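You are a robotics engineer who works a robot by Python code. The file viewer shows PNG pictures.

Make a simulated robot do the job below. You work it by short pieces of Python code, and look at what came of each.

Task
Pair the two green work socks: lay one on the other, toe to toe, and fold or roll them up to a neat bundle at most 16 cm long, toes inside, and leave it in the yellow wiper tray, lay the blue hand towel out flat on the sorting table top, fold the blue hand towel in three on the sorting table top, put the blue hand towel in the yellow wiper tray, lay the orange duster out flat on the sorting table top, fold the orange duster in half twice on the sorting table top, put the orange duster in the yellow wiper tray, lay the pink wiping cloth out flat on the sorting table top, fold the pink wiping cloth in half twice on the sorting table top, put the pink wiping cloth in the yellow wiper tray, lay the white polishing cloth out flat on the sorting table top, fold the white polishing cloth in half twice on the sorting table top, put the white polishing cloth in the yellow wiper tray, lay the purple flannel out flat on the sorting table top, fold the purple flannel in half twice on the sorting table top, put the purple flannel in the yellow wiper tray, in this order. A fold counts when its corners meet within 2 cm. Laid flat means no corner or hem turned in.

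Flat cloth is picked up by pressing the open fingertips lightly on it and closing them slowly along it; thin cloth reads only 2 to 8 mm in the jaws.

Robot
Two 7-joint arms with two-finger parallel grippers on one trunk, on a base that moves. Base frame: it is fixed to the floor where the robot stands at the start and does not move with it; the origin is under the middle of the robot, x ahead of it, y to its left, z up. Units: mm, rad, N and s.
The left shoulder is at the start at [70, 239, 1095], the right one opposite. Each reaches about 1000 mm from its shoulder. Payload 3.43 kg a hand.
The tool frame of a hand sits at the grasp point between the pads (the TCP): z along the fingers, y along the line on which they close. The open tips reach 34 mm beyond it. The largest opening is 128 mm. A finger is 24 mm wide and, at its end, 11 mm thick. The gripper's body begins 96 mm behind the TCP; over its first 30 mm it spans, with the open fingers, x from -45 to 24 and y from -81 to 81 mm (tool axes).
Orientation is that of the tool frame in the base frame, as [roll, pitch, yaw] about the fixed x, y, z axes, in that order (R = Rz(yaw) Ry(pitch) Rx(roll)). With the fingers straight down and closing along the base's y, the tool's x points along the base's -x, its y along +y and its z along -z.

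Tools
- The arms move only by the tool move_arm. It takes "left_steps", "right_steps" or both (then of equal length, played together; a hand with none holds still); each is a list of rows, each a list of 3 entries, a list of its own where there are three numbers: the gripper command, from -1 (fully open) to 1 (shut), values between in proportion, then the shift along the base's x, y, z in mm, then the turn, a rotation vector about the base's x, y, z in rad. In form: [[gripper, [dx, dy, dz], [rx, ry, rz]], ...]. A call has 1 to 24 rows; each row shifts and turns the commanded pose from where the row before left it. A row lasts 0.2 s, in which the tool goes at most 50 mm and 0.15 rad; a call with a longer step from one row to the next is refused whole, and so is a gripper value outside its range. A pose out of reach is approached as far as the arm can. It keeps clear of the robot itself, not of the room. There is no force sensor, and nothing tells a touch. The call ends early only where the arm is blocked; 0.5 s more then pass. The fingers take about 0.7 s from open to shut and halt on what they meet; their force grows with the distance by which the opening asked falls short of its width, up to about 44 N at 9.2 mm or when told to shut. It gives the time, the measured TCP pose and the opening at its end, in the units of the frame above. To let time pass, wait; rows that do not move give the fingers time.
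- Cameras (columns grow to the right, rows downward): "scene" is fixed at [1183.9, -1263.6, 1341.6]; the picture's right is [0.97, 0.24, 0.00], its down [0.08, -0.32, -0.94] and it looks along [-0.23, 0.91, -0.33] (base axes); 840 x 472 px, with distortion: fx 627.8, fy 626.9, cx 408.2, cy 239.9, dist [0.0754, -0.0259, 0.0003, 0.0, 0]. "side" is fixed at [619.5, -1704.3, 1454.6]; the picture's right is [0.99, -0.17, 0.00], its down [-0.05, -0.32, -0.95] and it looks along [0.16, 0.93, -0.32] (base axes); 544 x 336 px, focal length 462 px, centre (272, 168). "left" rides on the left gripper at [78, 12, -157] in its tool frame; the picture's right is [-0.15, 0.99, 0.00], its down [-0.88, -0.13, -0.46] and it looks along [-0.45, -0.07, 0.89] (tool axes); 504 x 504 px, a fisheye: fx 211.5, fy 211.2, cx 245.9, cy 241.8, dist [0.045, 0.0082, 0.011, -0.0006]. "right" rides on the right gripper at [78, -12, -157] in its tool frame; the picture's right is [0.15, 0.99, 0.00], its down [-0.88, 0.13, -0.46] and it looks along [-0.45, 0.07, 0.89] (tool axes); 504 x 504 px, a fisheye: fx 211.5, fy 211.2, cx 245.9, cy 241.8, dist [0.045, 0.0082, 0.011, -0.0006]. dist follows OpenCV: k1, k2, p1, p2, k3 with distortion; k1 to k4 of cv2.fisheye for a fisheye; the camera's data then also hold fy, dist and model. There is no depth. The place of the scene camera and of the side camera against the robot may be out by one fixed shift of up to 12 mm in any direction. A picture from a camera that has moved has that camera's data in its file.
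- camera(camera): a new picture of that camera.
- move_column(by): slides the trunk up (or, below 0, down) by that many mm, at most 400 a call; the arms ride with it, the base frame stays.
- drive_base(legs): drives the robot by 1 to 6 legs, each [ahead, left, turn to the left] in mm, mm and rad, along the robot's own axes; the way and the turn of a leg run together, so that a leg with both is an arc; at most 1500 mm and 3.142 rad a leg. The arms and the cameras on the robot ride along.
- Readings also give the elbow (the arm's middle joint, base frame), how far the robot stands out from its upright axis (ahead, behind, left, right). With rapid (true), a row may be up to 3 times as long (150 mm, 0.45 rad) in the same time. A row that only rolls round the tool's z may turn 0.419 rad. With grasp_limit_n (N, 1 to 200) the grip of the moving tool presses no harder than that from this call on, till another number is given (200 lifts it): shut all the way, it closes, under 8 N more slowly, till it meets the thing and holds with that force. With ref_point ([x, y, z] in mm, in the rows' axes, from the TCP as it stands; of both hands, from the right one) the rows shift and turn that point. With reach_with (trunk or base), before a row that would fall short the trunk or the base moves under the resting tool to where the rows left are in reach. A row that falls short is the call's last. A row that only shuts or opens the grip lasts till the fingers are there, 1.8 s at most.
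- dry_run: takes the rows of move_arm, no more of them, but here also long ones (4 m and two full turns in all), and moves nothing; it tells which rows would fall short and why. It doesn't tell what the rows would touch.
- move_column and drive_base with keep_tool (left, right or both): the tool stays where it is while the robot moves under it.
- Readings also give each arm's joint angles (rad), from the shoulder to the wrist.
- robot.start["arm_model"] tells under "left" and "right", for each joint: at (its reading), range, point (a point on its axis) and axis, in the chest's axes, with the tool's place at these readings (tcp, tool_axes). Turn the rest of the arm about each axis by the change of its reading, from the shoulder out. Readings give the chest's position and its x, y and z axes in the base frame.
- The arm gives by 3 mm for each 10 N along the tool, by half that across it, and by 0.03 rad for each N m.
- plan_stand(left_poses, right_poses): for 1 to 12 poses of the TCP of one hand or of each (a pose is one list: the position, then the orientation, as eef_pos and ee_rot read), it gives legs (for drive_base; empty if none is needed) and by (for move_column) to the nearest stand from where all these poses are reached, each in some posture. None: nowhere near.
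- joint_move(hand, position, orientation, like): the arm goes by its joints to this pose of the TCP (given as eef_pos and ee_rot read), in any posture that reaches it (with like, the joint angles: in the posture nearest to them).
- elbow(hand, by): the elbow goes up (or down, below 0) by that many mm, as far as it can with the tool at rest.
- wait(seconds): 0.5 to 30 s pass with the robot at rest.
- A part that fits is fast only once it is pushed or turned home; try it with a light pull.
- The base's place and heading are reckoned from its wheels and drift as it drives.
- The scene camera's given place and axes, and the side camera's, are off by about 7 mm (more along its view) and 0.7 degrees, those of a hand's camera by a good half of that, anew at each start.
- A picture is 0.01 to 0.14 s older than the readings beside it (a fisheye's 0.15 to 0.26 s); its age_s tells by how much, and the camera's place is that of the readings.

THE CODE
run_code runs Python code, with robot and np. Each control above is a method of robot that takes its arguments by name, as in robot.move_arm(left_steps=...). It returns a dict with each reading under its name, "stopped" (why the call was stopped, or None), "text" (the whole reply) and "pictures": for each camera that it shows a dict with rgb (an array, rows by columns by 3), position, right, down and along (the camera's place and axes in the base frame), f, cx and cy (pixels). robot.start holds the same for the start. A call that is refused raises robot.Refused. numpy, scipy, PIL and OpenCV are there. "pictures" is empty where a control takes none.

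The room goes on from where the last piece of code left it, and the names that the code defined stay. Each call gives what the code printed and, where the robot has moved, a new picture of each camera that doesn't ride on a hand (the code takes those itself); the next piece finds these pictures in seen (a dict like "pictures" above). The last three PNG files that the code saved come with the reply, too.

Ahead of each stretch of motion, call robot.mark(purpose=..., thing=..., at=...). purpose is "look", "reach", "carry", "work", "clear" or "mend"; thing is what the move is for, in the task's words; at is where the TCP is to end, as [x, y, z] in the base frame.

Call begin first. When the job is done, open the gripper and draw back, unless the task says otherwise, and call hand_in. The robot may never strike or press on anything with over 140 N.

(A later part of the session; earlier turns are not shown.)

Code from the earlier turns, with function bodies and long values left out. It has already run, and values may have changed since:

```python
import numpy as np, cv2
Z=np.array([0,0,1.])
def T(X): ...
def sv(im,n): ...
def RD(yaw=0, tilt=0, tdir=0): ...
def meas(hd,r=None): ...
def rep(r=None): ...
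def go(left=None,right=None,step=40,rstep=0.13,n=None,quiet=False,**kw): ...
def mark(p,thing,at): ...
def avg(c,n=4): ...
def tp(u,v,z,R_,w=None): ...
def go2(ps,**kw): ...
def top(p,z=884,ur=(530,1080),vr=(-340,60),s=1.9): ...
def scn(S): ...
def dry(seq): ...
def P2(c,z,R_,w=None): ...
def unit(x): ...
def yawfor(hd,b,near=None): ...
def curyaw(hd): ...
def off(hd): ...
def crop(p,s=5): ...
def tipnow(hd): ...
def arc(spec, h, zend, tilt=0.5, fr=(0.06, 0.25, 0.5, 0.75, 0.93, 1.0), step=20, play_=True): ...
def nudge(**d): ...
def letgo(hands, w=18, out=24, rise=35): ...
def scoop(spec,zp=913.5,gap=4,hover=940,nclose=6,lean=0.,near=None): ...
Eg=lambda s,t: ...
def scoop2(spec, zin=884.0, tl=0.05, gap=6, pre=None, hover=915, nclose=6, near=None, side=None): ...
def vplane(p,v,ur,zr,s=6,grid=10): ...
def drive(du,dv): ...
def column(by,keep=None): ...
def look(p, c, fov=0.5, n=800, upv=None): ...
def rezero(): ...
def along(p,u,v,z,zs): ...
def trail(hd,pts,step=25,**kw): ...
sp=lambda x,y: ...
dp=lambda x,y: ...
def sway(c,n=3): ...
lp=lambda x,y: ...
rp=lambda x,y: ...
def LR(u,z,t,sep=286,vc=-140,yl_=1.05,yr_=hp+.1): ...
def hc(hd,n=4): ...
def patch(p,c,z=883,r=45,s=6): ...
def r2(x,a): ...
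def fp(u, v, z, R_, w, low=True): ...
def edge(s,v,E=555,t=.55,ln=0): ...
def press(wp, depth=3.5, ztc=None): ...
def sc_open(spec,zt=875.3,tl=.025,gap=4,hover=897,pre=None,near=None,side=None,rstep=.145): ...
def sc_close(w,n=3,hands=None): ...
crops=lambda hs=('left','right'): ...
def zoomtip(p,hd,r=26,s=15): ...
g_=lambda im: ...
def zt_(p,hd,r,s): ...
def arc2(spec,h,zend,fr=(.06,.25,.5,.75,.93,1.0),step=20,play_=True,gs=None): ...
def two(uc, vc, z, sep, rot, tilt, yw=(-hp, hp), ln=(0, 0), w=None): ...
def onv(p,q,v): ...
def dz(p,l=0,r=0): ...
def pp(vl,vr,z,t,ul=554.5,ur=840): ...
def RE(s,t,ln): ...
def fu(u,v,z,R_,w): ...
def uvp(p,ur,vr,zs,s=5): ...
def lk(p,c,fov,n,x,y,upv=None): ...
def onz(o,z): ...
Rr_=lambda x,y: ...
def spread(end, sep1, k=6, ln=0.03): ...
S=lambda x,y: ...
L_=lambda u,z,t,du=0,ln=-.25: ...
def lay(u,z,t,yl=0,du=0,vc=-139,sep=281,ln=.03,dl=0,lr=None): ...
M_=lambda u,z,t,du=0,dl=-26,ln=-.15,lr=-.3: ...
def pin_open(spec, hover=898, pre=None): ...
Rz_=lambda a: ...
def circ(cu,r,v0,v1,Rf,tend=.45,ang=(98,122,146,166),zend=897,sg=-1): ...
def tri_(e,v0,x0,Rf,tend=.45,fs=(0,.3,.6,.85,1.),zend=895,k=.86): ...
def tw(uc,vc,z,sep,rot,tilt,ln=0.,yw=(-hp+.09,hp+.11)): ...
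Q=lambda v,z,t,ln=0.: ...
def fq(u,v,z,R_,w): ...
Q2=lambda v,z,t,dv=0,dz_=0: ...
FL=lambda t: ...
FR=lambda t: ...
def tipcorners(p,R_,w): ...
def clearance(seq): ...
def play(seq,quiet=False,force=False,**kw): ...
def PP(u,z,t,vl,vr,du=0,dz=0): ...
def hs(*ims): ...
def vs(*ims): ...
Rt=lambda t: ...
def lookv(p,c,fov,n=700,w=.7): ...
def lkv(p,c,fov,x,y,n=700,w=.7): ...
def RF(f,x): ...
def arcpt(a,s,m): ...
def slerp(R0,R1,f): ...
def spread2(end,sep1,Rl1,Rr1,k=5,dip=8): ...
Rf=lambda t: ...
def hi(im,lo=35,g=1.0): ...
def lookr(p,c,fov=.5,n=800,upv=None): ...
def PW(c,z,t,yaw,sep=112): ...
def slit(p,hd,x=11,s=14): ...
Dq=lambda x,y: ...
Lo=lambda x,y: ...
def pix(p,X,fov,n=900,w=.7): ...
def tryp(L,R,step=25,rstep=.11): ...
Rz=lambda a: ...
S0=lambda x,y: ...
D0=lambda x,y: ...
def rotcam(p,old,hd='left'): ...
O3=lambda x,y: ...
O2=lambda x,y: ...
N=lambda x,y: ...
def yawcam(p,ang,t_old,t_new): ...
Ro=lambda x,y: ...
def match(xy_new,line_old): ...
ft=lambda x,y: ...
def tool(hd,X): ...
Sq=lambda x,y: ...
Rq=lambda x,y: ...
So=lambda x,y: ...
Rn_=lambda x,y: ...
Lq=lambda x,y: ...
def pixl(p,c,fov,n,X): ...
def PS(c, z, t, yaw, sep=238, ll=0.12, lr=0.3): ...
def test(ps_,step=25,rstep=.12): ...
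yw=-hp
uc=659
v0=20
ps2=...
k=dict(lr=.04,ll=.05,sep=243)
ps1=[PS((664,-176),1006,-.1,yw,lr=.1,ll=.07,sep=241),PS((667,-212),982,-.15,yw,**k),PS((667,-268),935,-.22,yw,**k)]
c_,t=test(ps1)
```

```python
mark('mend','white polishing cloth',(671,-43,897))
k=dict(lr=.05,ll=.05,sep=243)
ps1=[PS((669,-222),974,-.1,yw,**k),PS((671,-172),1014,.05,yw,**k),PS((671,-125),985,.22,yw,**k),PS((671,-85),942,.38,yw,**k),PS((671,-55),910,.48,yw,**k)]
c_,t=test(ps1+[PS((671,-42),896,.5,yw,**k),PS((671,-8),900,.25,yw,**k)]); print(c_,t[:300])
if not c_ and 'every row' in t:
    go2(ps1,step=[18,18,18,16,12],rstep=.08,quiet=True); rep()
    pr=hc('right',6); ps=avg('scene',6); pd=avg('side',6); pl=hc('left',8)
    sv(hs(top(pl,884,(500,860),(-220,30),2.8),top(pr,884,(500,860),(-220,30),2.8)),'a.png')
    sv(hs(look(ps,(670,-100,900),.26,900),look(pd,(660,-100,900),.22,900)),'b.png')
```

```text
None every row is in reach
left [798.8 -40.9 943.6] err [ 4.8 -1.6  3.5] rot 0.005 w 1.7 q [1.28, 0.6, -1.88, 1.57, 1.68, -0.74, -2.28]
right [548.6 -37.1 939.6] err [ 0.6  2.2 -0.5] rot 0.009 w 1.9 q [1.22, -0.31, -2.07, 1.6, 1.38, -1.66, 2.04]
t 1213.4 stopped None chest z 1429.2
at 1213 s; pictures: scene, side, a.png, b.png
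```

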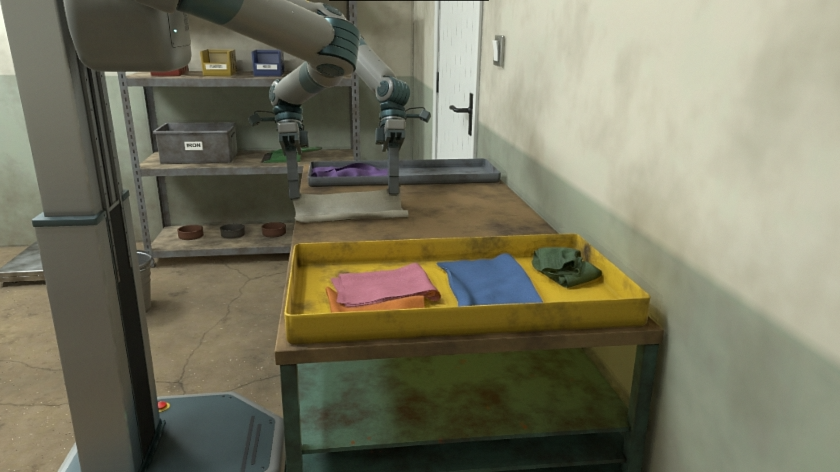

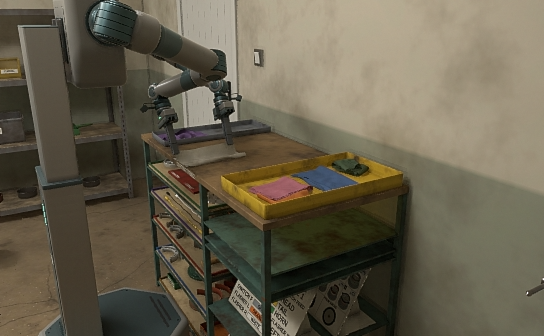

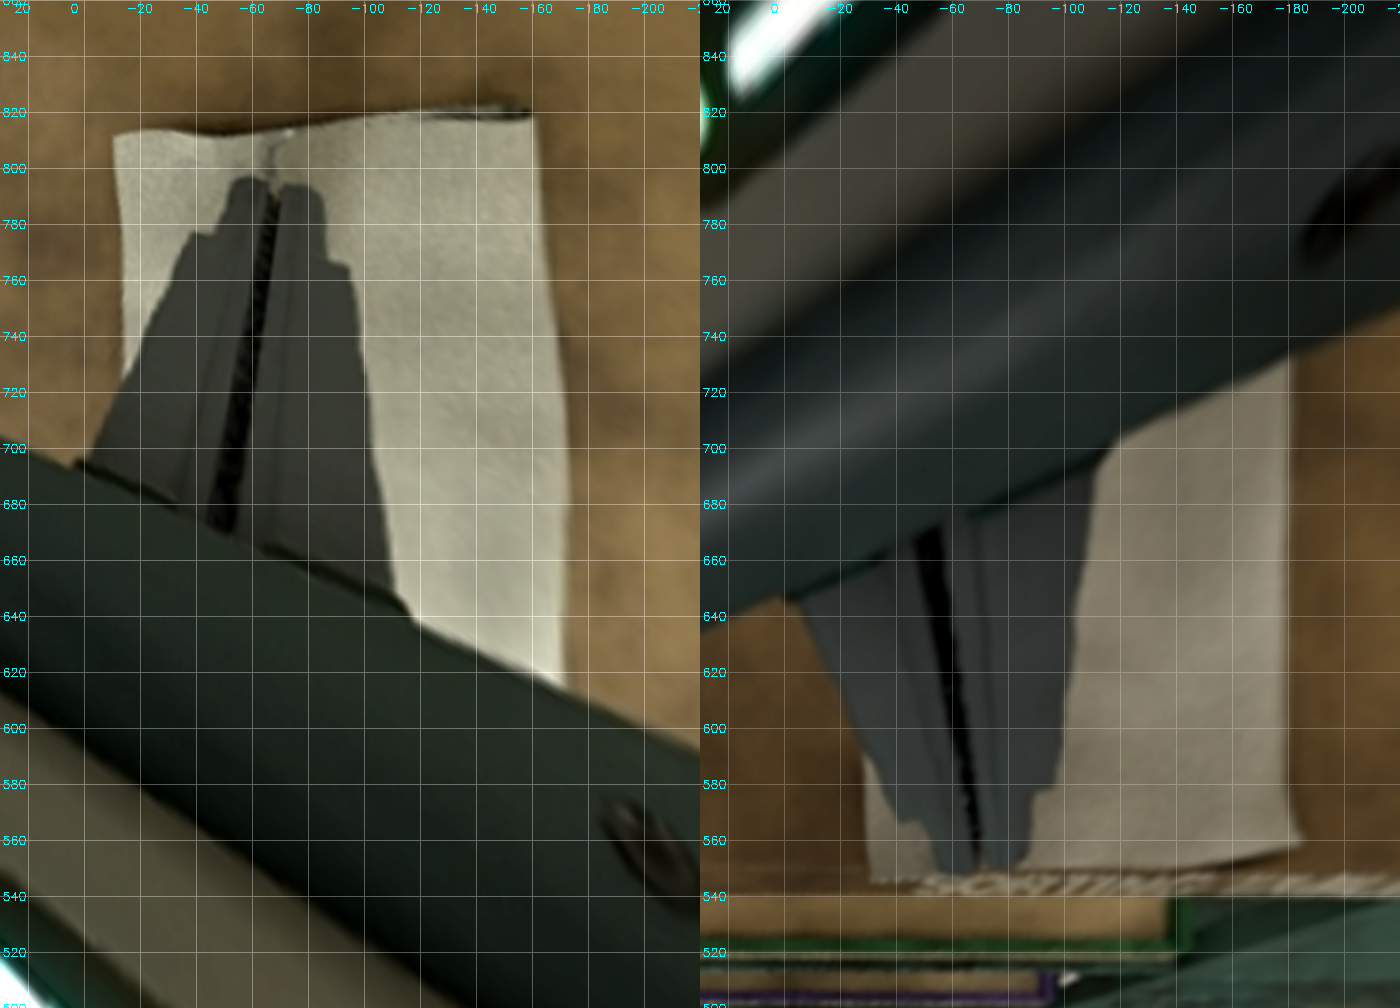

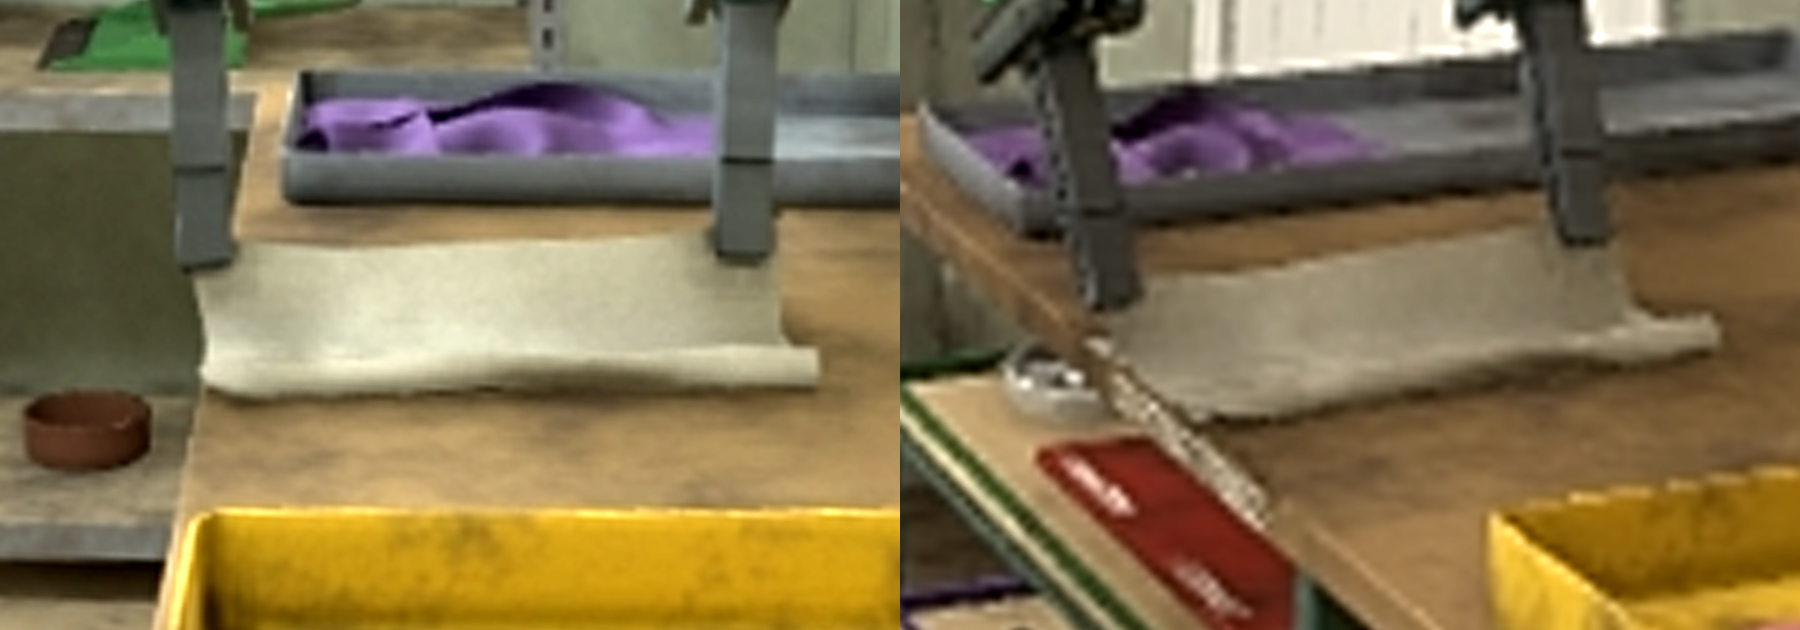

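```python
Rl=Rz(yw-.04)*RE(1,.5,.05); Rr=Rz(yw-.04)*RE(-1,.5,.05)
L=[tp(792,-32,894,Rl)]; R=[tp(549.5,-46,897,Rr)]
if tryp(L,R,8,.05):
    go(L,R,step=7,rstep=.05,quiet=True); rep()
    pr=hc('right',8); ps=avg('scene',6); pd=avg('side',6); pl=hc('left',8)
    sv(hs(top(pl,885,(740,850),(-110,20),6),top(pr,885,(510,620),(-120,10),6)),'a.png')
    sv(hs(look(ps,(670,-100,900),.26,900),look(pd,(660,-100,900),.22,900)),'b.png')
```

```text
None every row is in reach
left [799.5 -17.2 926.1] err [ 5.3 -1.4  2.3] rot 0.010 w 1.7 q [1.23, 0.62, -1.84, 1.52, 1.75, -0.76, -2.44]
right [551.6 -29.8 925.3] err [ 3.  -0.2 -1.5] rot 0.006 w 1.9 q [1.19, -0.34, -2.08, 1.51, 1.38, -1.67, 2.03]
t 1215.0 stopped None chest z 1429.2
at 1215 s; pictures: scene, side, a.png, b.png
```

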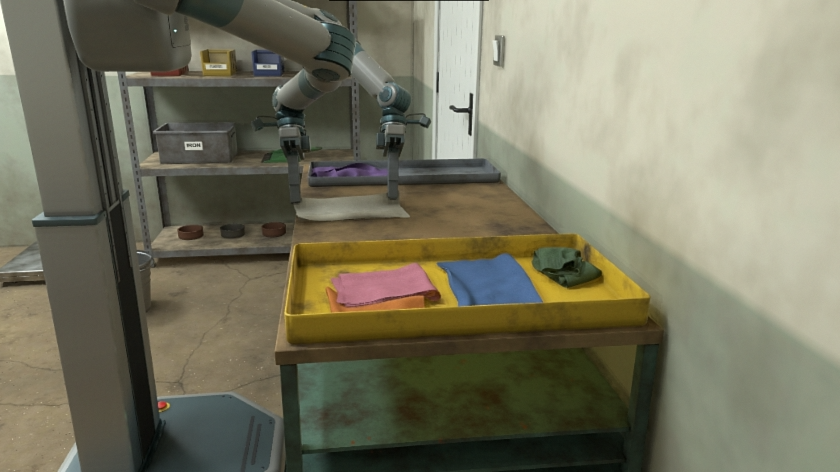

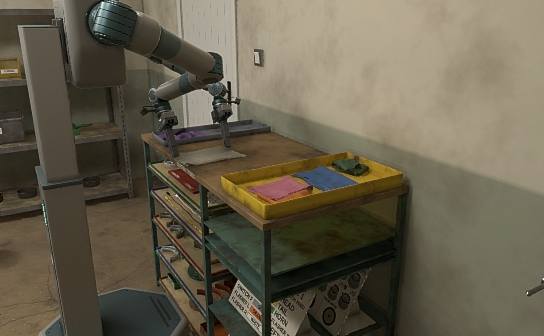

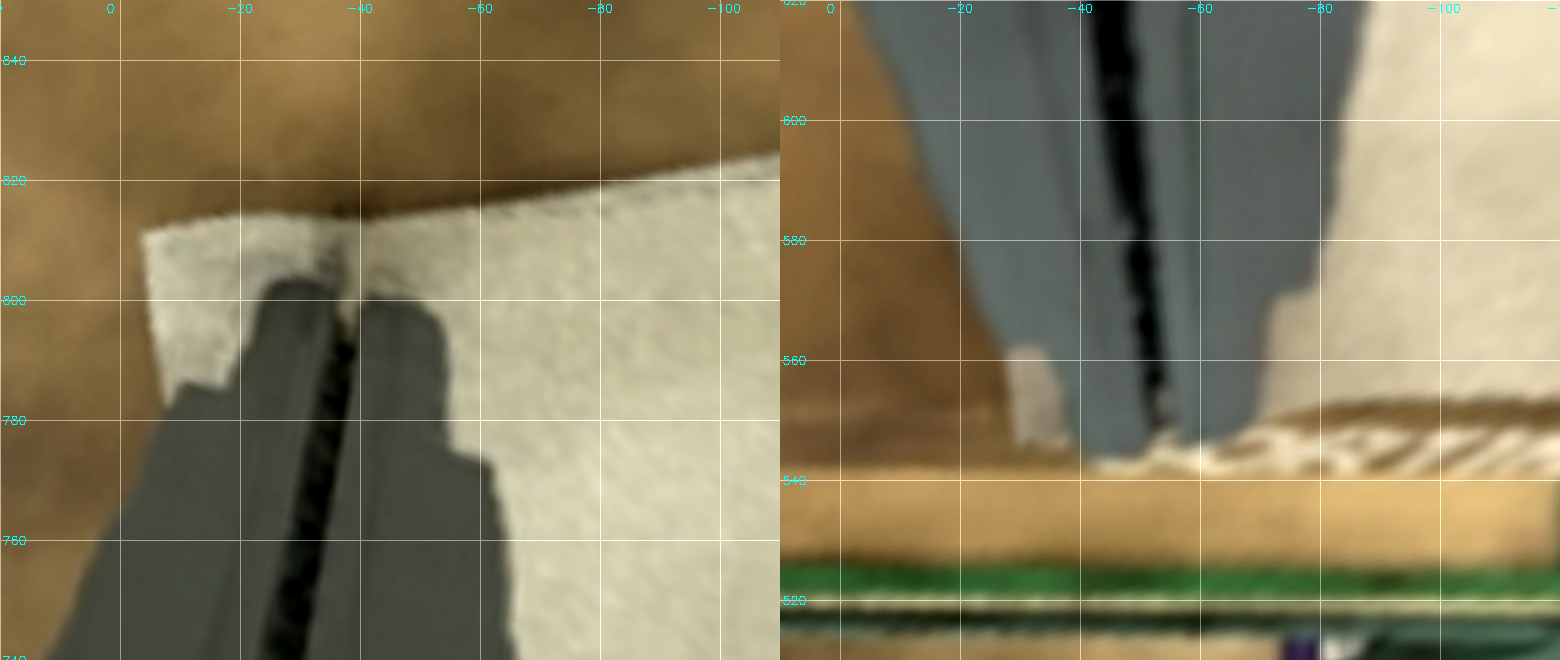

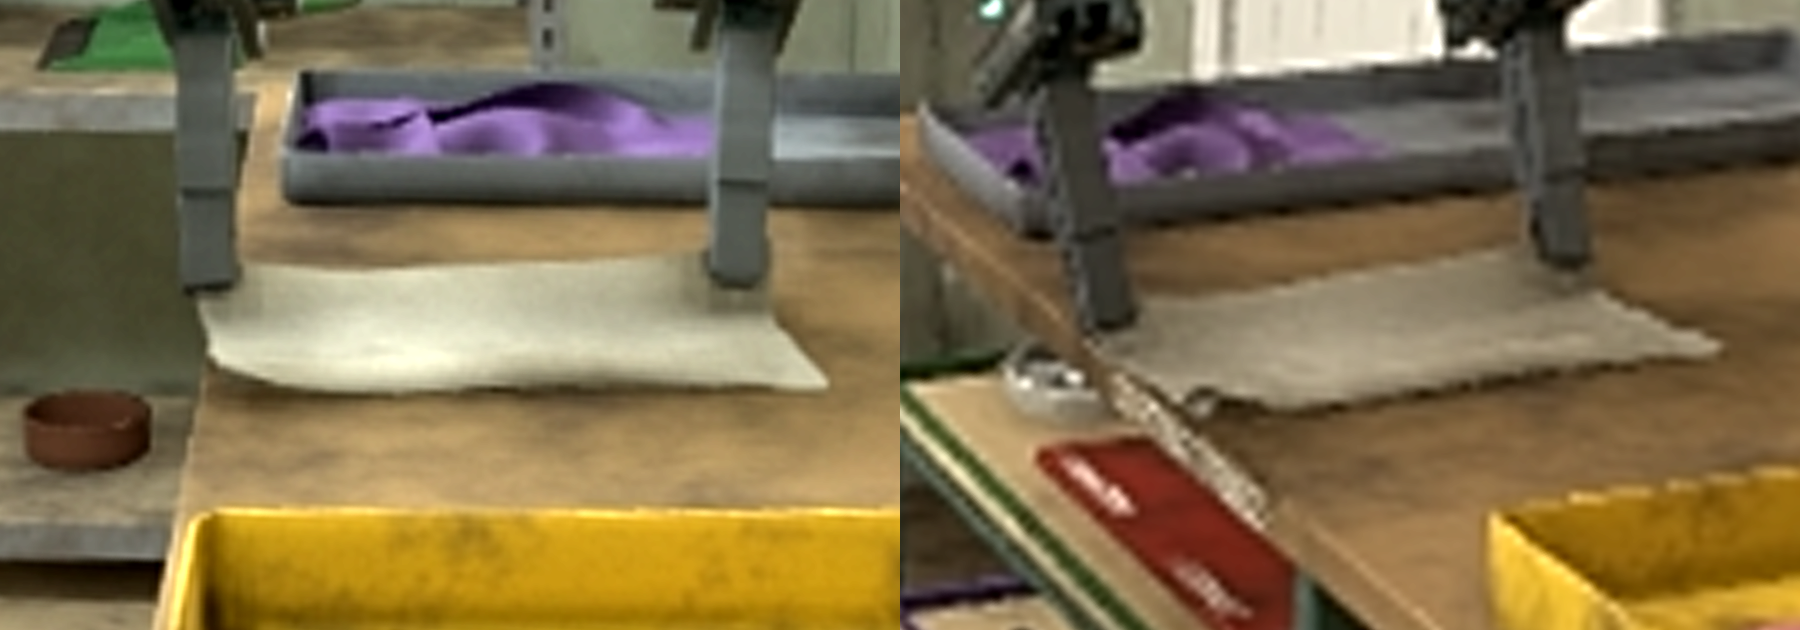

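```python
mark('clear','white polishing cloth',(671,0,945))
def letgo2(spec,d,w=16,out=34,rise=45):
    # spec: hand -> function tilt -> Rot ; d: horizontal direction in which the lower finger slides out
    wp={}; d=np.r_[d,0.]
    for hd,(Rf_,t0_) in spec.items():
        p=tipnow(hd)
        wp[hd]=[fp(*(p+d*1),Rf_(t0_*.96),w),fp(*(p+d*out*.68+Z*1),Rf_(t0_*.6),w),fp(*(p+d*out+Z*4),Rf_(t0_*.36),w),fp(*(p+d*out+Z*rise),Rf_(t0_*.2),w)]
    go(**wp,step=[10,10,10,20],n=[2,0,0,0],rstep=.08,quiet=True)
go([tp(792,-29,893,Rl)],[tp(549,-45,897,Rr)],n=[1],quiet=True)
letgo2({'left':(lambda t:Rz(yw-.04)*RE(1,t,.05),.5),'right':(lambda t:Rz(yw-.04)*RE(-1,t,.05),.5)},(-.04,1),out=32); rep()
pr=hc('right',8); ps=avg('scene',6); pd=avg('side',6); pl=hc('left',8)
sv(hs(top(pl,885,(500,860),(-220,30),2.8),top(pr,885,(500,860),(-220,30),2.8)),'a.png')
sv(hs(look(ps,(670,-100,900),.26,900),look(pd,(660,-100,900),.22,900)),'b.png')
```

```text
left [796.1  -1.6 974.9] err [3.8 0.  2.3] rot 0.006 w 15.5 q [1.46, 0.51, -2.01, 1.65, 1.52, -1.02, -2.03]
right [545.7 -16.8 974.4] err [-0.1  0.7 -2.2] rot 0.011 w 15.8 q [1.27, -0.14, -1.96, 1.89, 1.18, -1.47, 2.17]
t 1218.4 stopped None chest z 1429.6
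at 1218 s; pictures: scene, side, a.png, b.png
```

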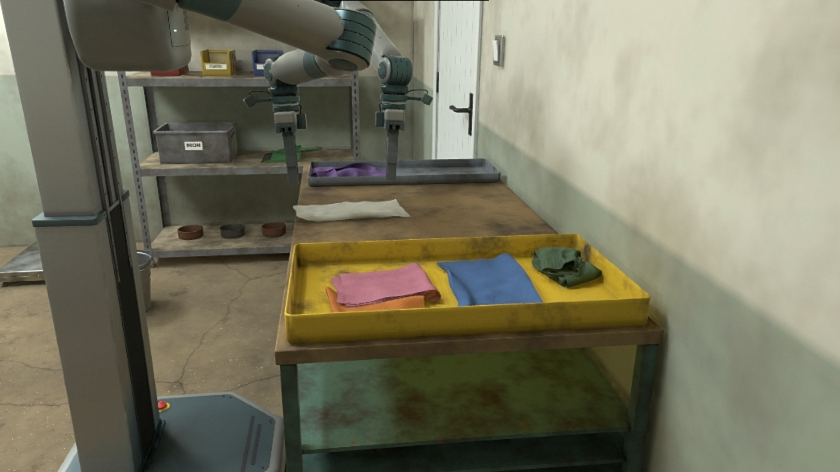

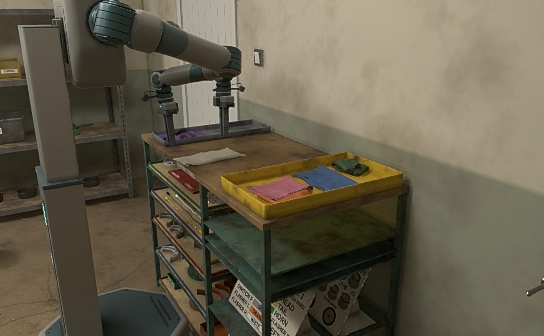

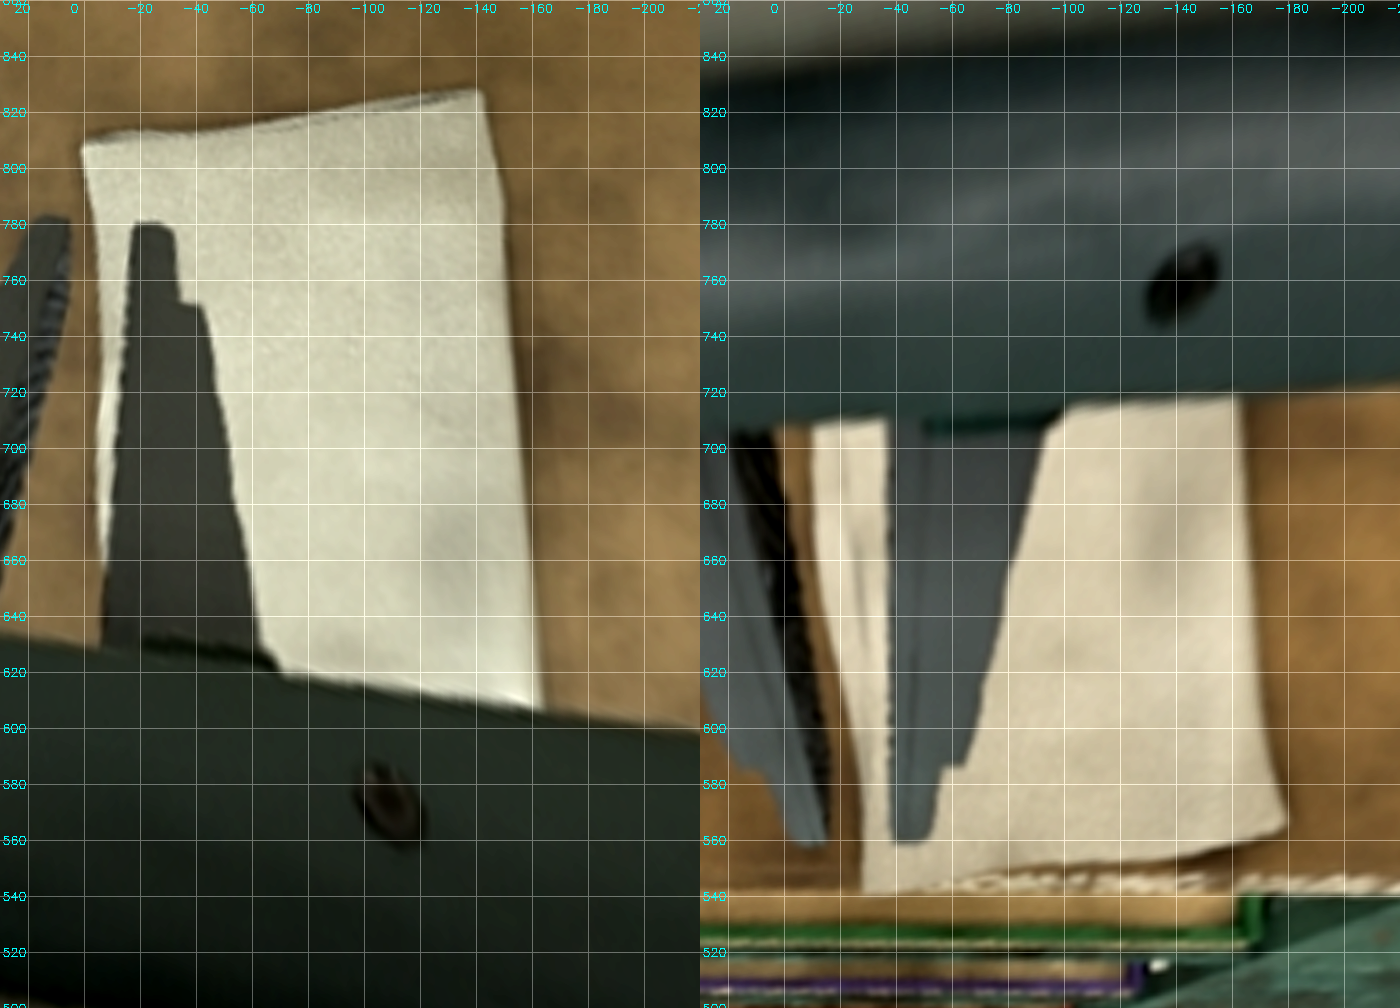

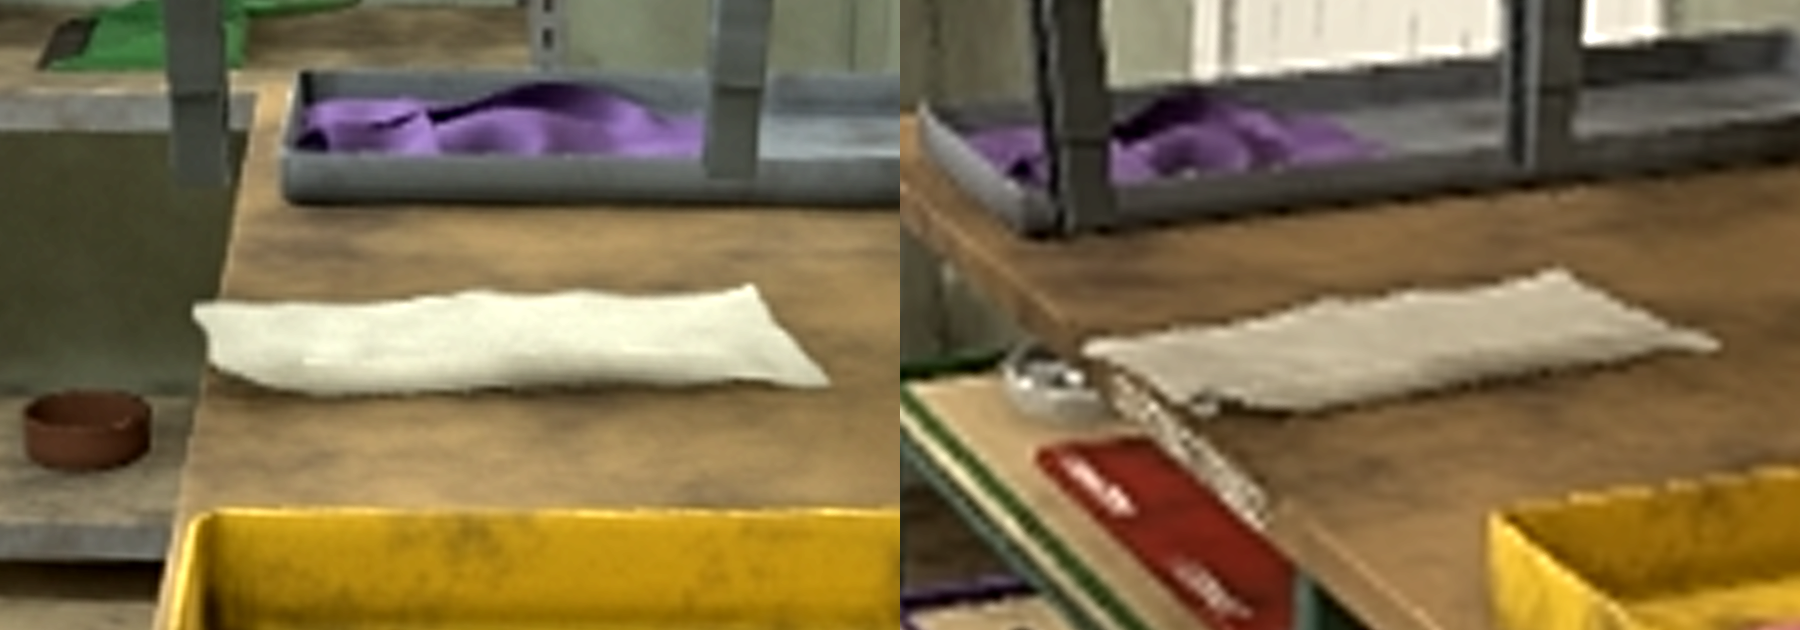

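```python
mark('mend','white polishing cloth',(565,-95,880))
Rl=RE(1,.5,.2); Rr=RE(-1,.5,.1)
L=[tp(720,20,965,RD(-2.6,0,0),40),tp(610,-10,950,RD(-2.0,.2,0),70),fu(582,-45,925,Rl,90),fu(582,-45,892,Rl,90),fu(582,-45,879.5,Rl,90)]
R=[tp(545,-110,960,RD(.5,0,0),40),tp(550,-160,950,RD(1.1,.25,0),70),fu(594,-150,925,Rr,90),fu(594,-150,895,Rr,90),fu(594,-150,880.5,Rr,90)]
if tryp(L,R,25,.13):
    go(L,R,step=[28,28,22,14,6],rstep=.13,quiet=True); rep()
    pr=hc('right',6); pl=hc('left',6)
    sv(hs(top(pl,885,(500,860),(-220,30),2.8),top(pr,885,(500,860),(-220,30),2.8)),'a.png')
```

```text
None every row is in reach
left [531.6 -45.9 891.9] err [ 5.4 -2.5  4.3] rot 0.006 w 90.1 q [0.8, 0.56, -2.09, 2.32, -0.07, -1.53, 0.53]
right [ 539.3 -151.3  891.3] err [ 1.1 -0.5  2.6] rot 0.005 w 90.3 q [1.03, 0.14, -2.29, 2.19, 0.24, -1.66, 0.83]
t 1223.2 stopped None chest z 1430.4
at 1223 s; pictures: scene, side, a.png
```

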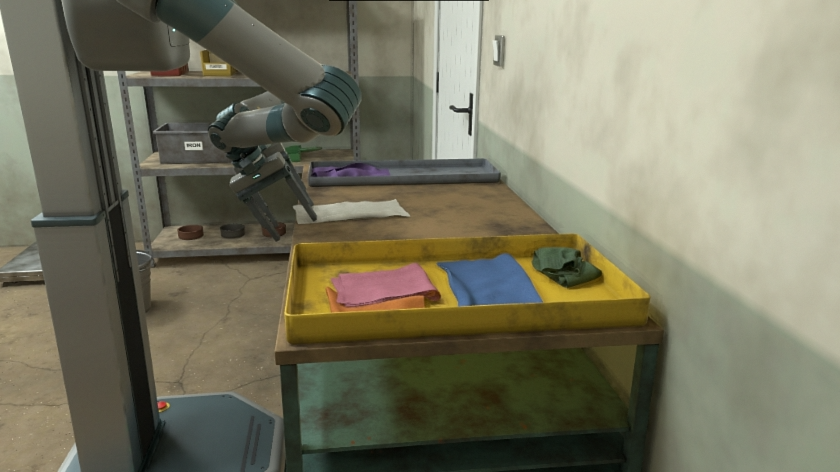

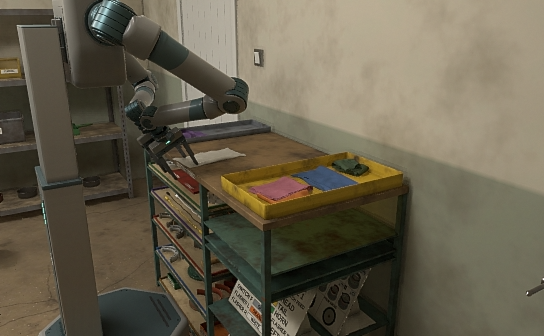

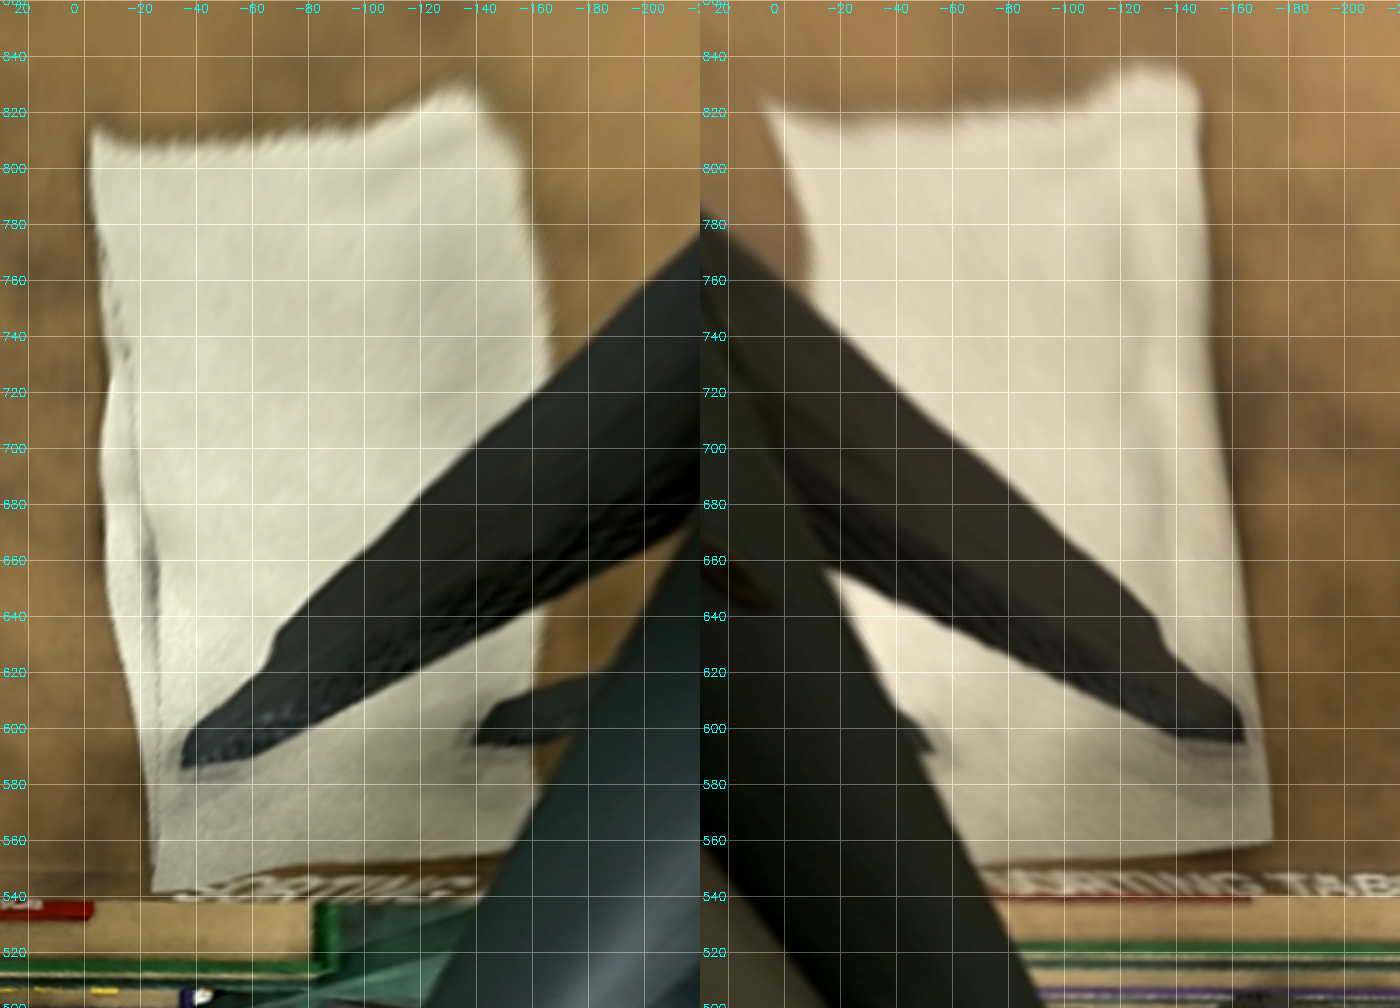

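```python
go([fu(566,-44,879.5,Rl,90)],[fu(567,-150,880.5,Rr,90)],step=6,quiet=True); rep()
pr=hc('right',6); pl=hc('left',6); ps=avg('scene',4)
sv(hs(top(pl,885,(500,860),(-220,30),2.8),top(pr,885,(500,860),(-220,30),2.8)),'a.png')
sv(look(ps,(545,-90,890),.12,800),'b.png')
```

```text
left [515.5 -44.6 891.5] err [ 5.3 -2.3  3.9] rot 0.005 w 90.2 q [0.77, 0.56, -2.1, 2.34, -0.11, -1.57, 0.53]
right [ 513.4 -152.2  890.4] err [ 2.1 -1.3  1.7] rot 0.008 w 90.4 q [0.98, 0.13, -2.31, 2.21, 0.21, -1.73, 0.85]
t 1224.6 stopped None chest z 1430.2
at 1225 s; pictures: scene, side, a.png, b.png
```

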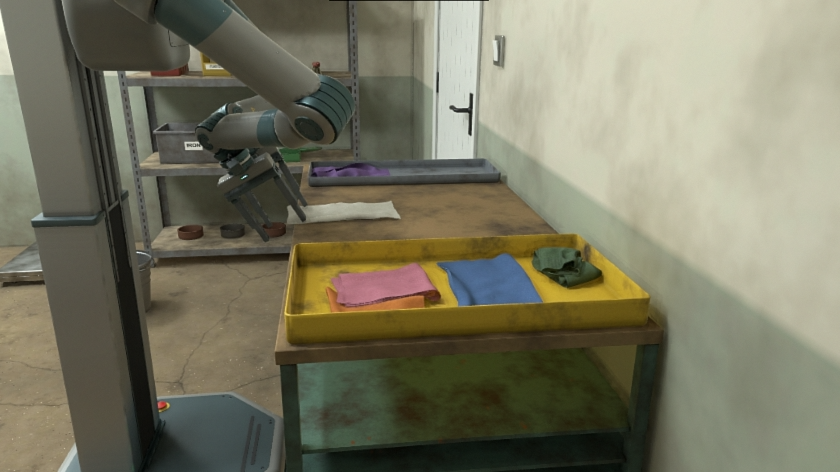

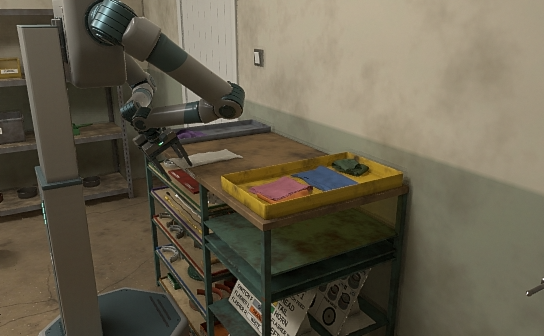

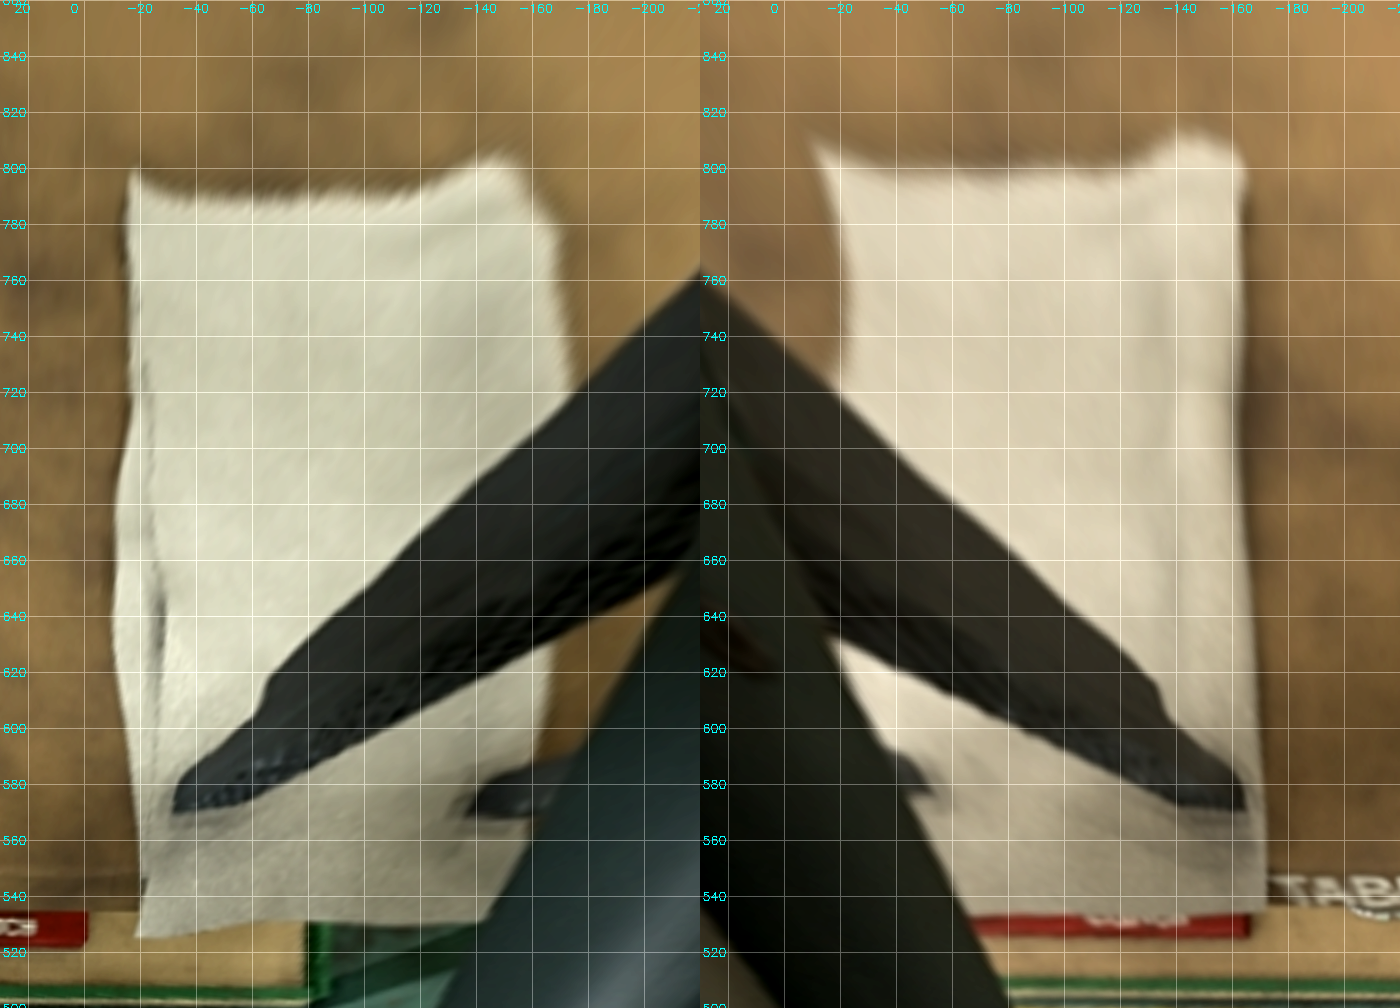

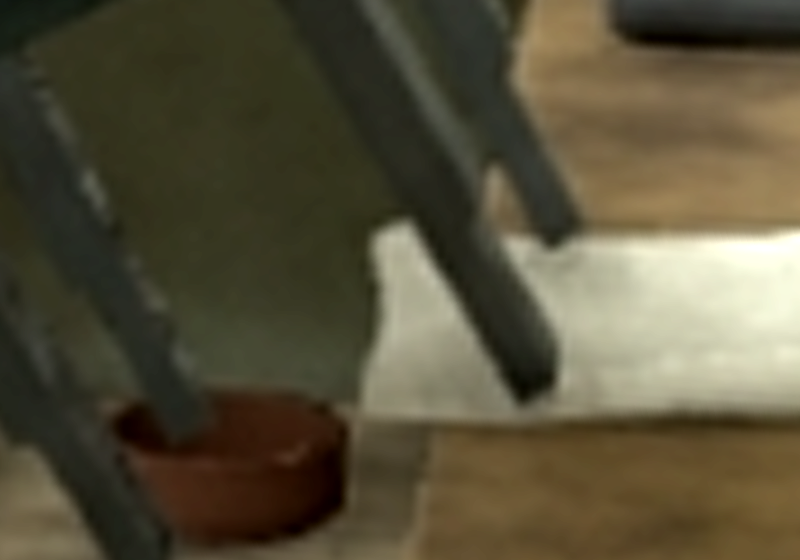

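```python
mark('mend','white polishing cloth',(552,-96,893))
Rl=RE(1,.9,.16); Rr=RE(-1,.9,.08)
Rl0=RE(1,.62,.2); Rr0=RE(-1,.62,.1)
vl,vr=-29,-159
L=[fu(565,-42,894,Rl0,88),fp(533,vl,858,Rl,58),fp(533,vl,878,Rl,46),fp(536,vl,888,Rl,36)]
R=[fu(567,-152,896,Rr0,88),fp(542,vr,860,Rr,58),fp(542,vr,880,Rr,46),fp(544,vr,891,Rr,36)]
go(L,R,step=[12,18,10,6],rstep=.1,quiet=True); rep()
pl=hc('left'); pr=hc('right'); ps=avg('scene',4)
sv(hs(look(pl,(545,-32,892),.45,900),look(pr,(548,-158,892),.45,900)),'a.png')
sv(look(ps,(545,-90,890),.12,800),'b.png')
```

```text
left [526.7 -23.1 927.2] err [6.1 0.3 4.4] rot 0.005 w 35.6 q [0.51, 0.59, -2.0, 2.32, -0.65, -1.77, 0.35]
right [ 529.9 -161.6  925.4] err [ 1.3  0.2 -0.7] rot 0.010 w 35.6 q [0.65, 0.26, -2.11, 2.19, -0.42, -2.01, 0.4]
t 1227.2 stopped None chest z 1430.0
at 1227 s; pictures: scene, side, a.png, b.png
```

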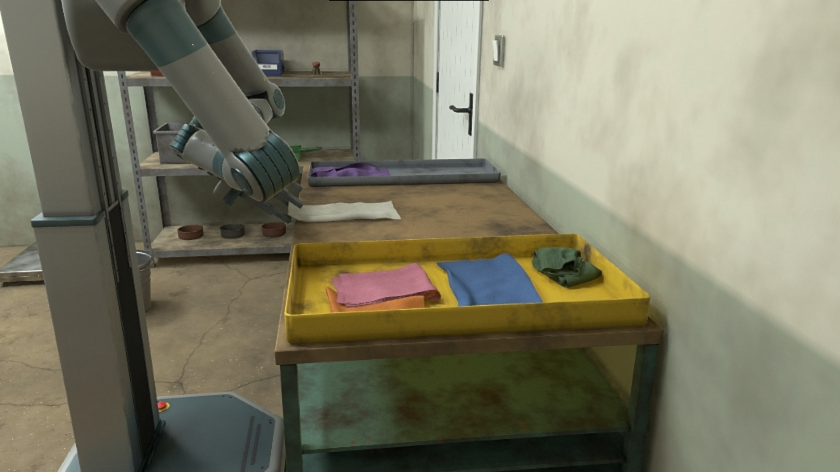

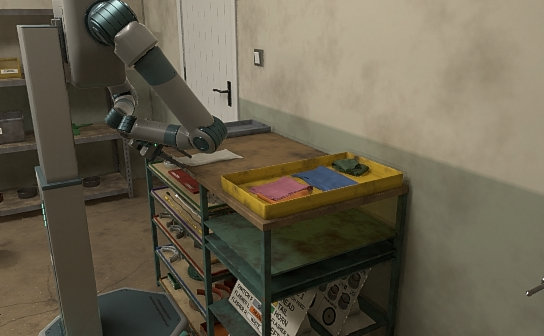

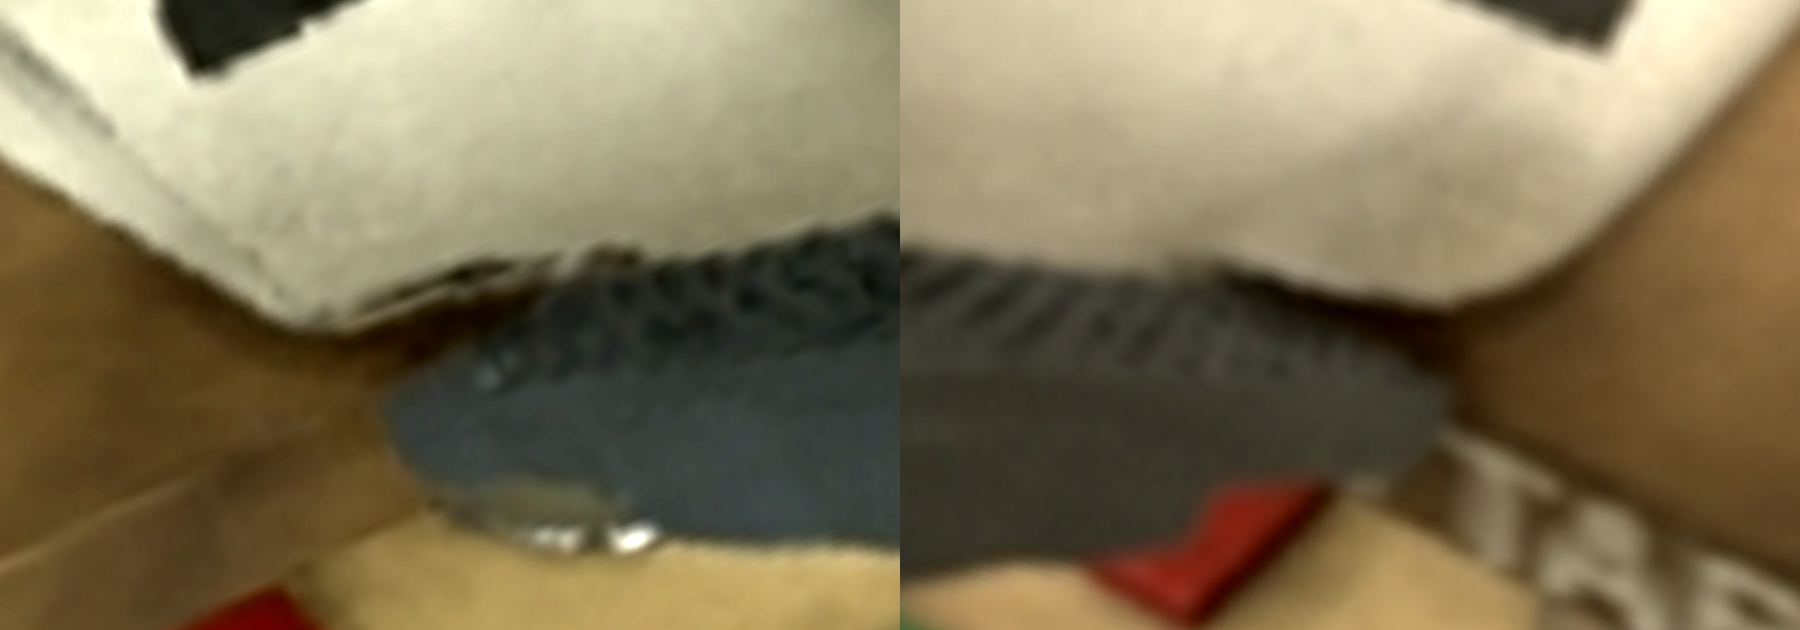

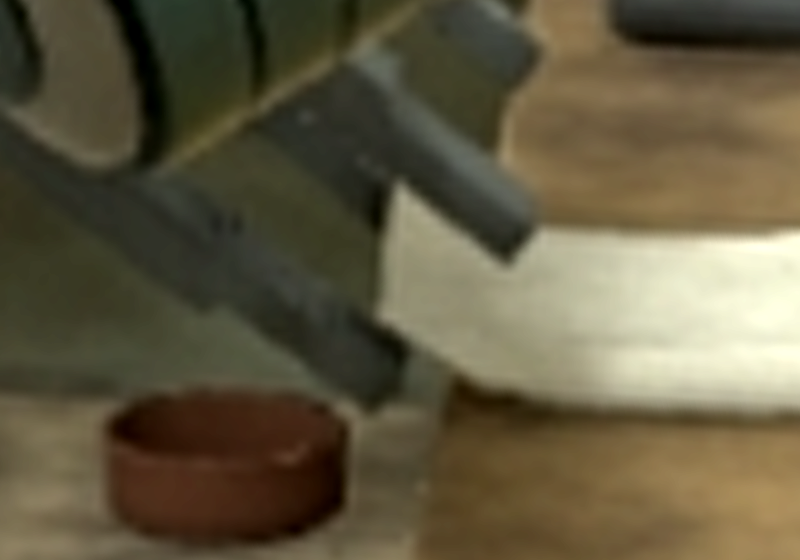

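```python
L=[tp(546,-30,893,Rl,22),tp(547,-30,892,Rl,0)]
R=[tp(556,-158,896,Rr,22),tp(557,-158,895,Rr,0)]
go(L,R,step=[6,6],n=[3,4],quiet=True); rep()
pl=hc('left',8); pr=hc('right',8)
sv(hs(slit(pl,'left'),slit(pr,'right')),'c.png')
if min(meas('left')[2],meas('right')[2])>1.5:
    def PW(c,z,t,yaw,sep=128,dl=(-5,1,-3)):
        d=np.array([-np.sin(yaw),np.cos(yaw)]); c=np.array(c,float); Ry=Rz(yaw)
        return [tp(*(np.r_[c+d*sep/2,z]+dl),Ry*RE(1,t,.14)),tp(*(c-d*sep/2),z,Ry*RE(-1,t,.1))]
    mark('mend','white polishing cloth',(770,-90,900))
    ps_=[PW((580,-94),932,.68,.04),PW((620,-93),972,.4,.04),PW((664,-92),1000,.08,.04),PW((705,-91),975,-.2,.04),PW((740,-90),938,-.4,.04),PW((762,-90),912,-.5,.04)]
    go2(ps_,step=[18,18,18,18,16,12],rstep=.09,quiet=True); rep()
    pl=hc('left'); pr=hc('right'); ps=avg('scene',4)
    sv(hs(top(pl,885,(620,860),(-200,20),3.6),top(pr,885,(620,860),(-200,20),3.6)),'b.png')
    sv(look(ps,(730,-90,905),.2,1000),'a.png')
```

```text
left [523.4 -28.7 916.3] err [ 3.  -2.1  3.4] rot 0.008 w 1.9 q [0.5, 0.58, -2.0, 2.28, -0.66, -1.75, 0.37]
right [ 530.8 -159.6  915.2] err [ 0.4  0.1 -0.9] rot 0.010 w 2.4 q [0.49, 0.33, -1.93, 2.16, -0.55, -1.9, 0.22]
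t 1230.9 stopped None chest z 1429.8
left [773.8 -20.9 941.7] err [ 3.2 -0.6  3.2] rot 0.007 w 1.9 q [1.04, 0.39, -1.38, 1.22, 1.58, -1.62, -0.77]
right [ 782.  -158.1  940.9] err [ 1.  -1.8 -0.8] rot 0.011 w 2.4 q [0.98, 0.13, -1.22, 1.02, 1.36, -1.76, -0.8]
t 1236.2 stopped None chest z 1430.9
at 1236 s; pictures: scene, side, c.png, b.png, a.png
```

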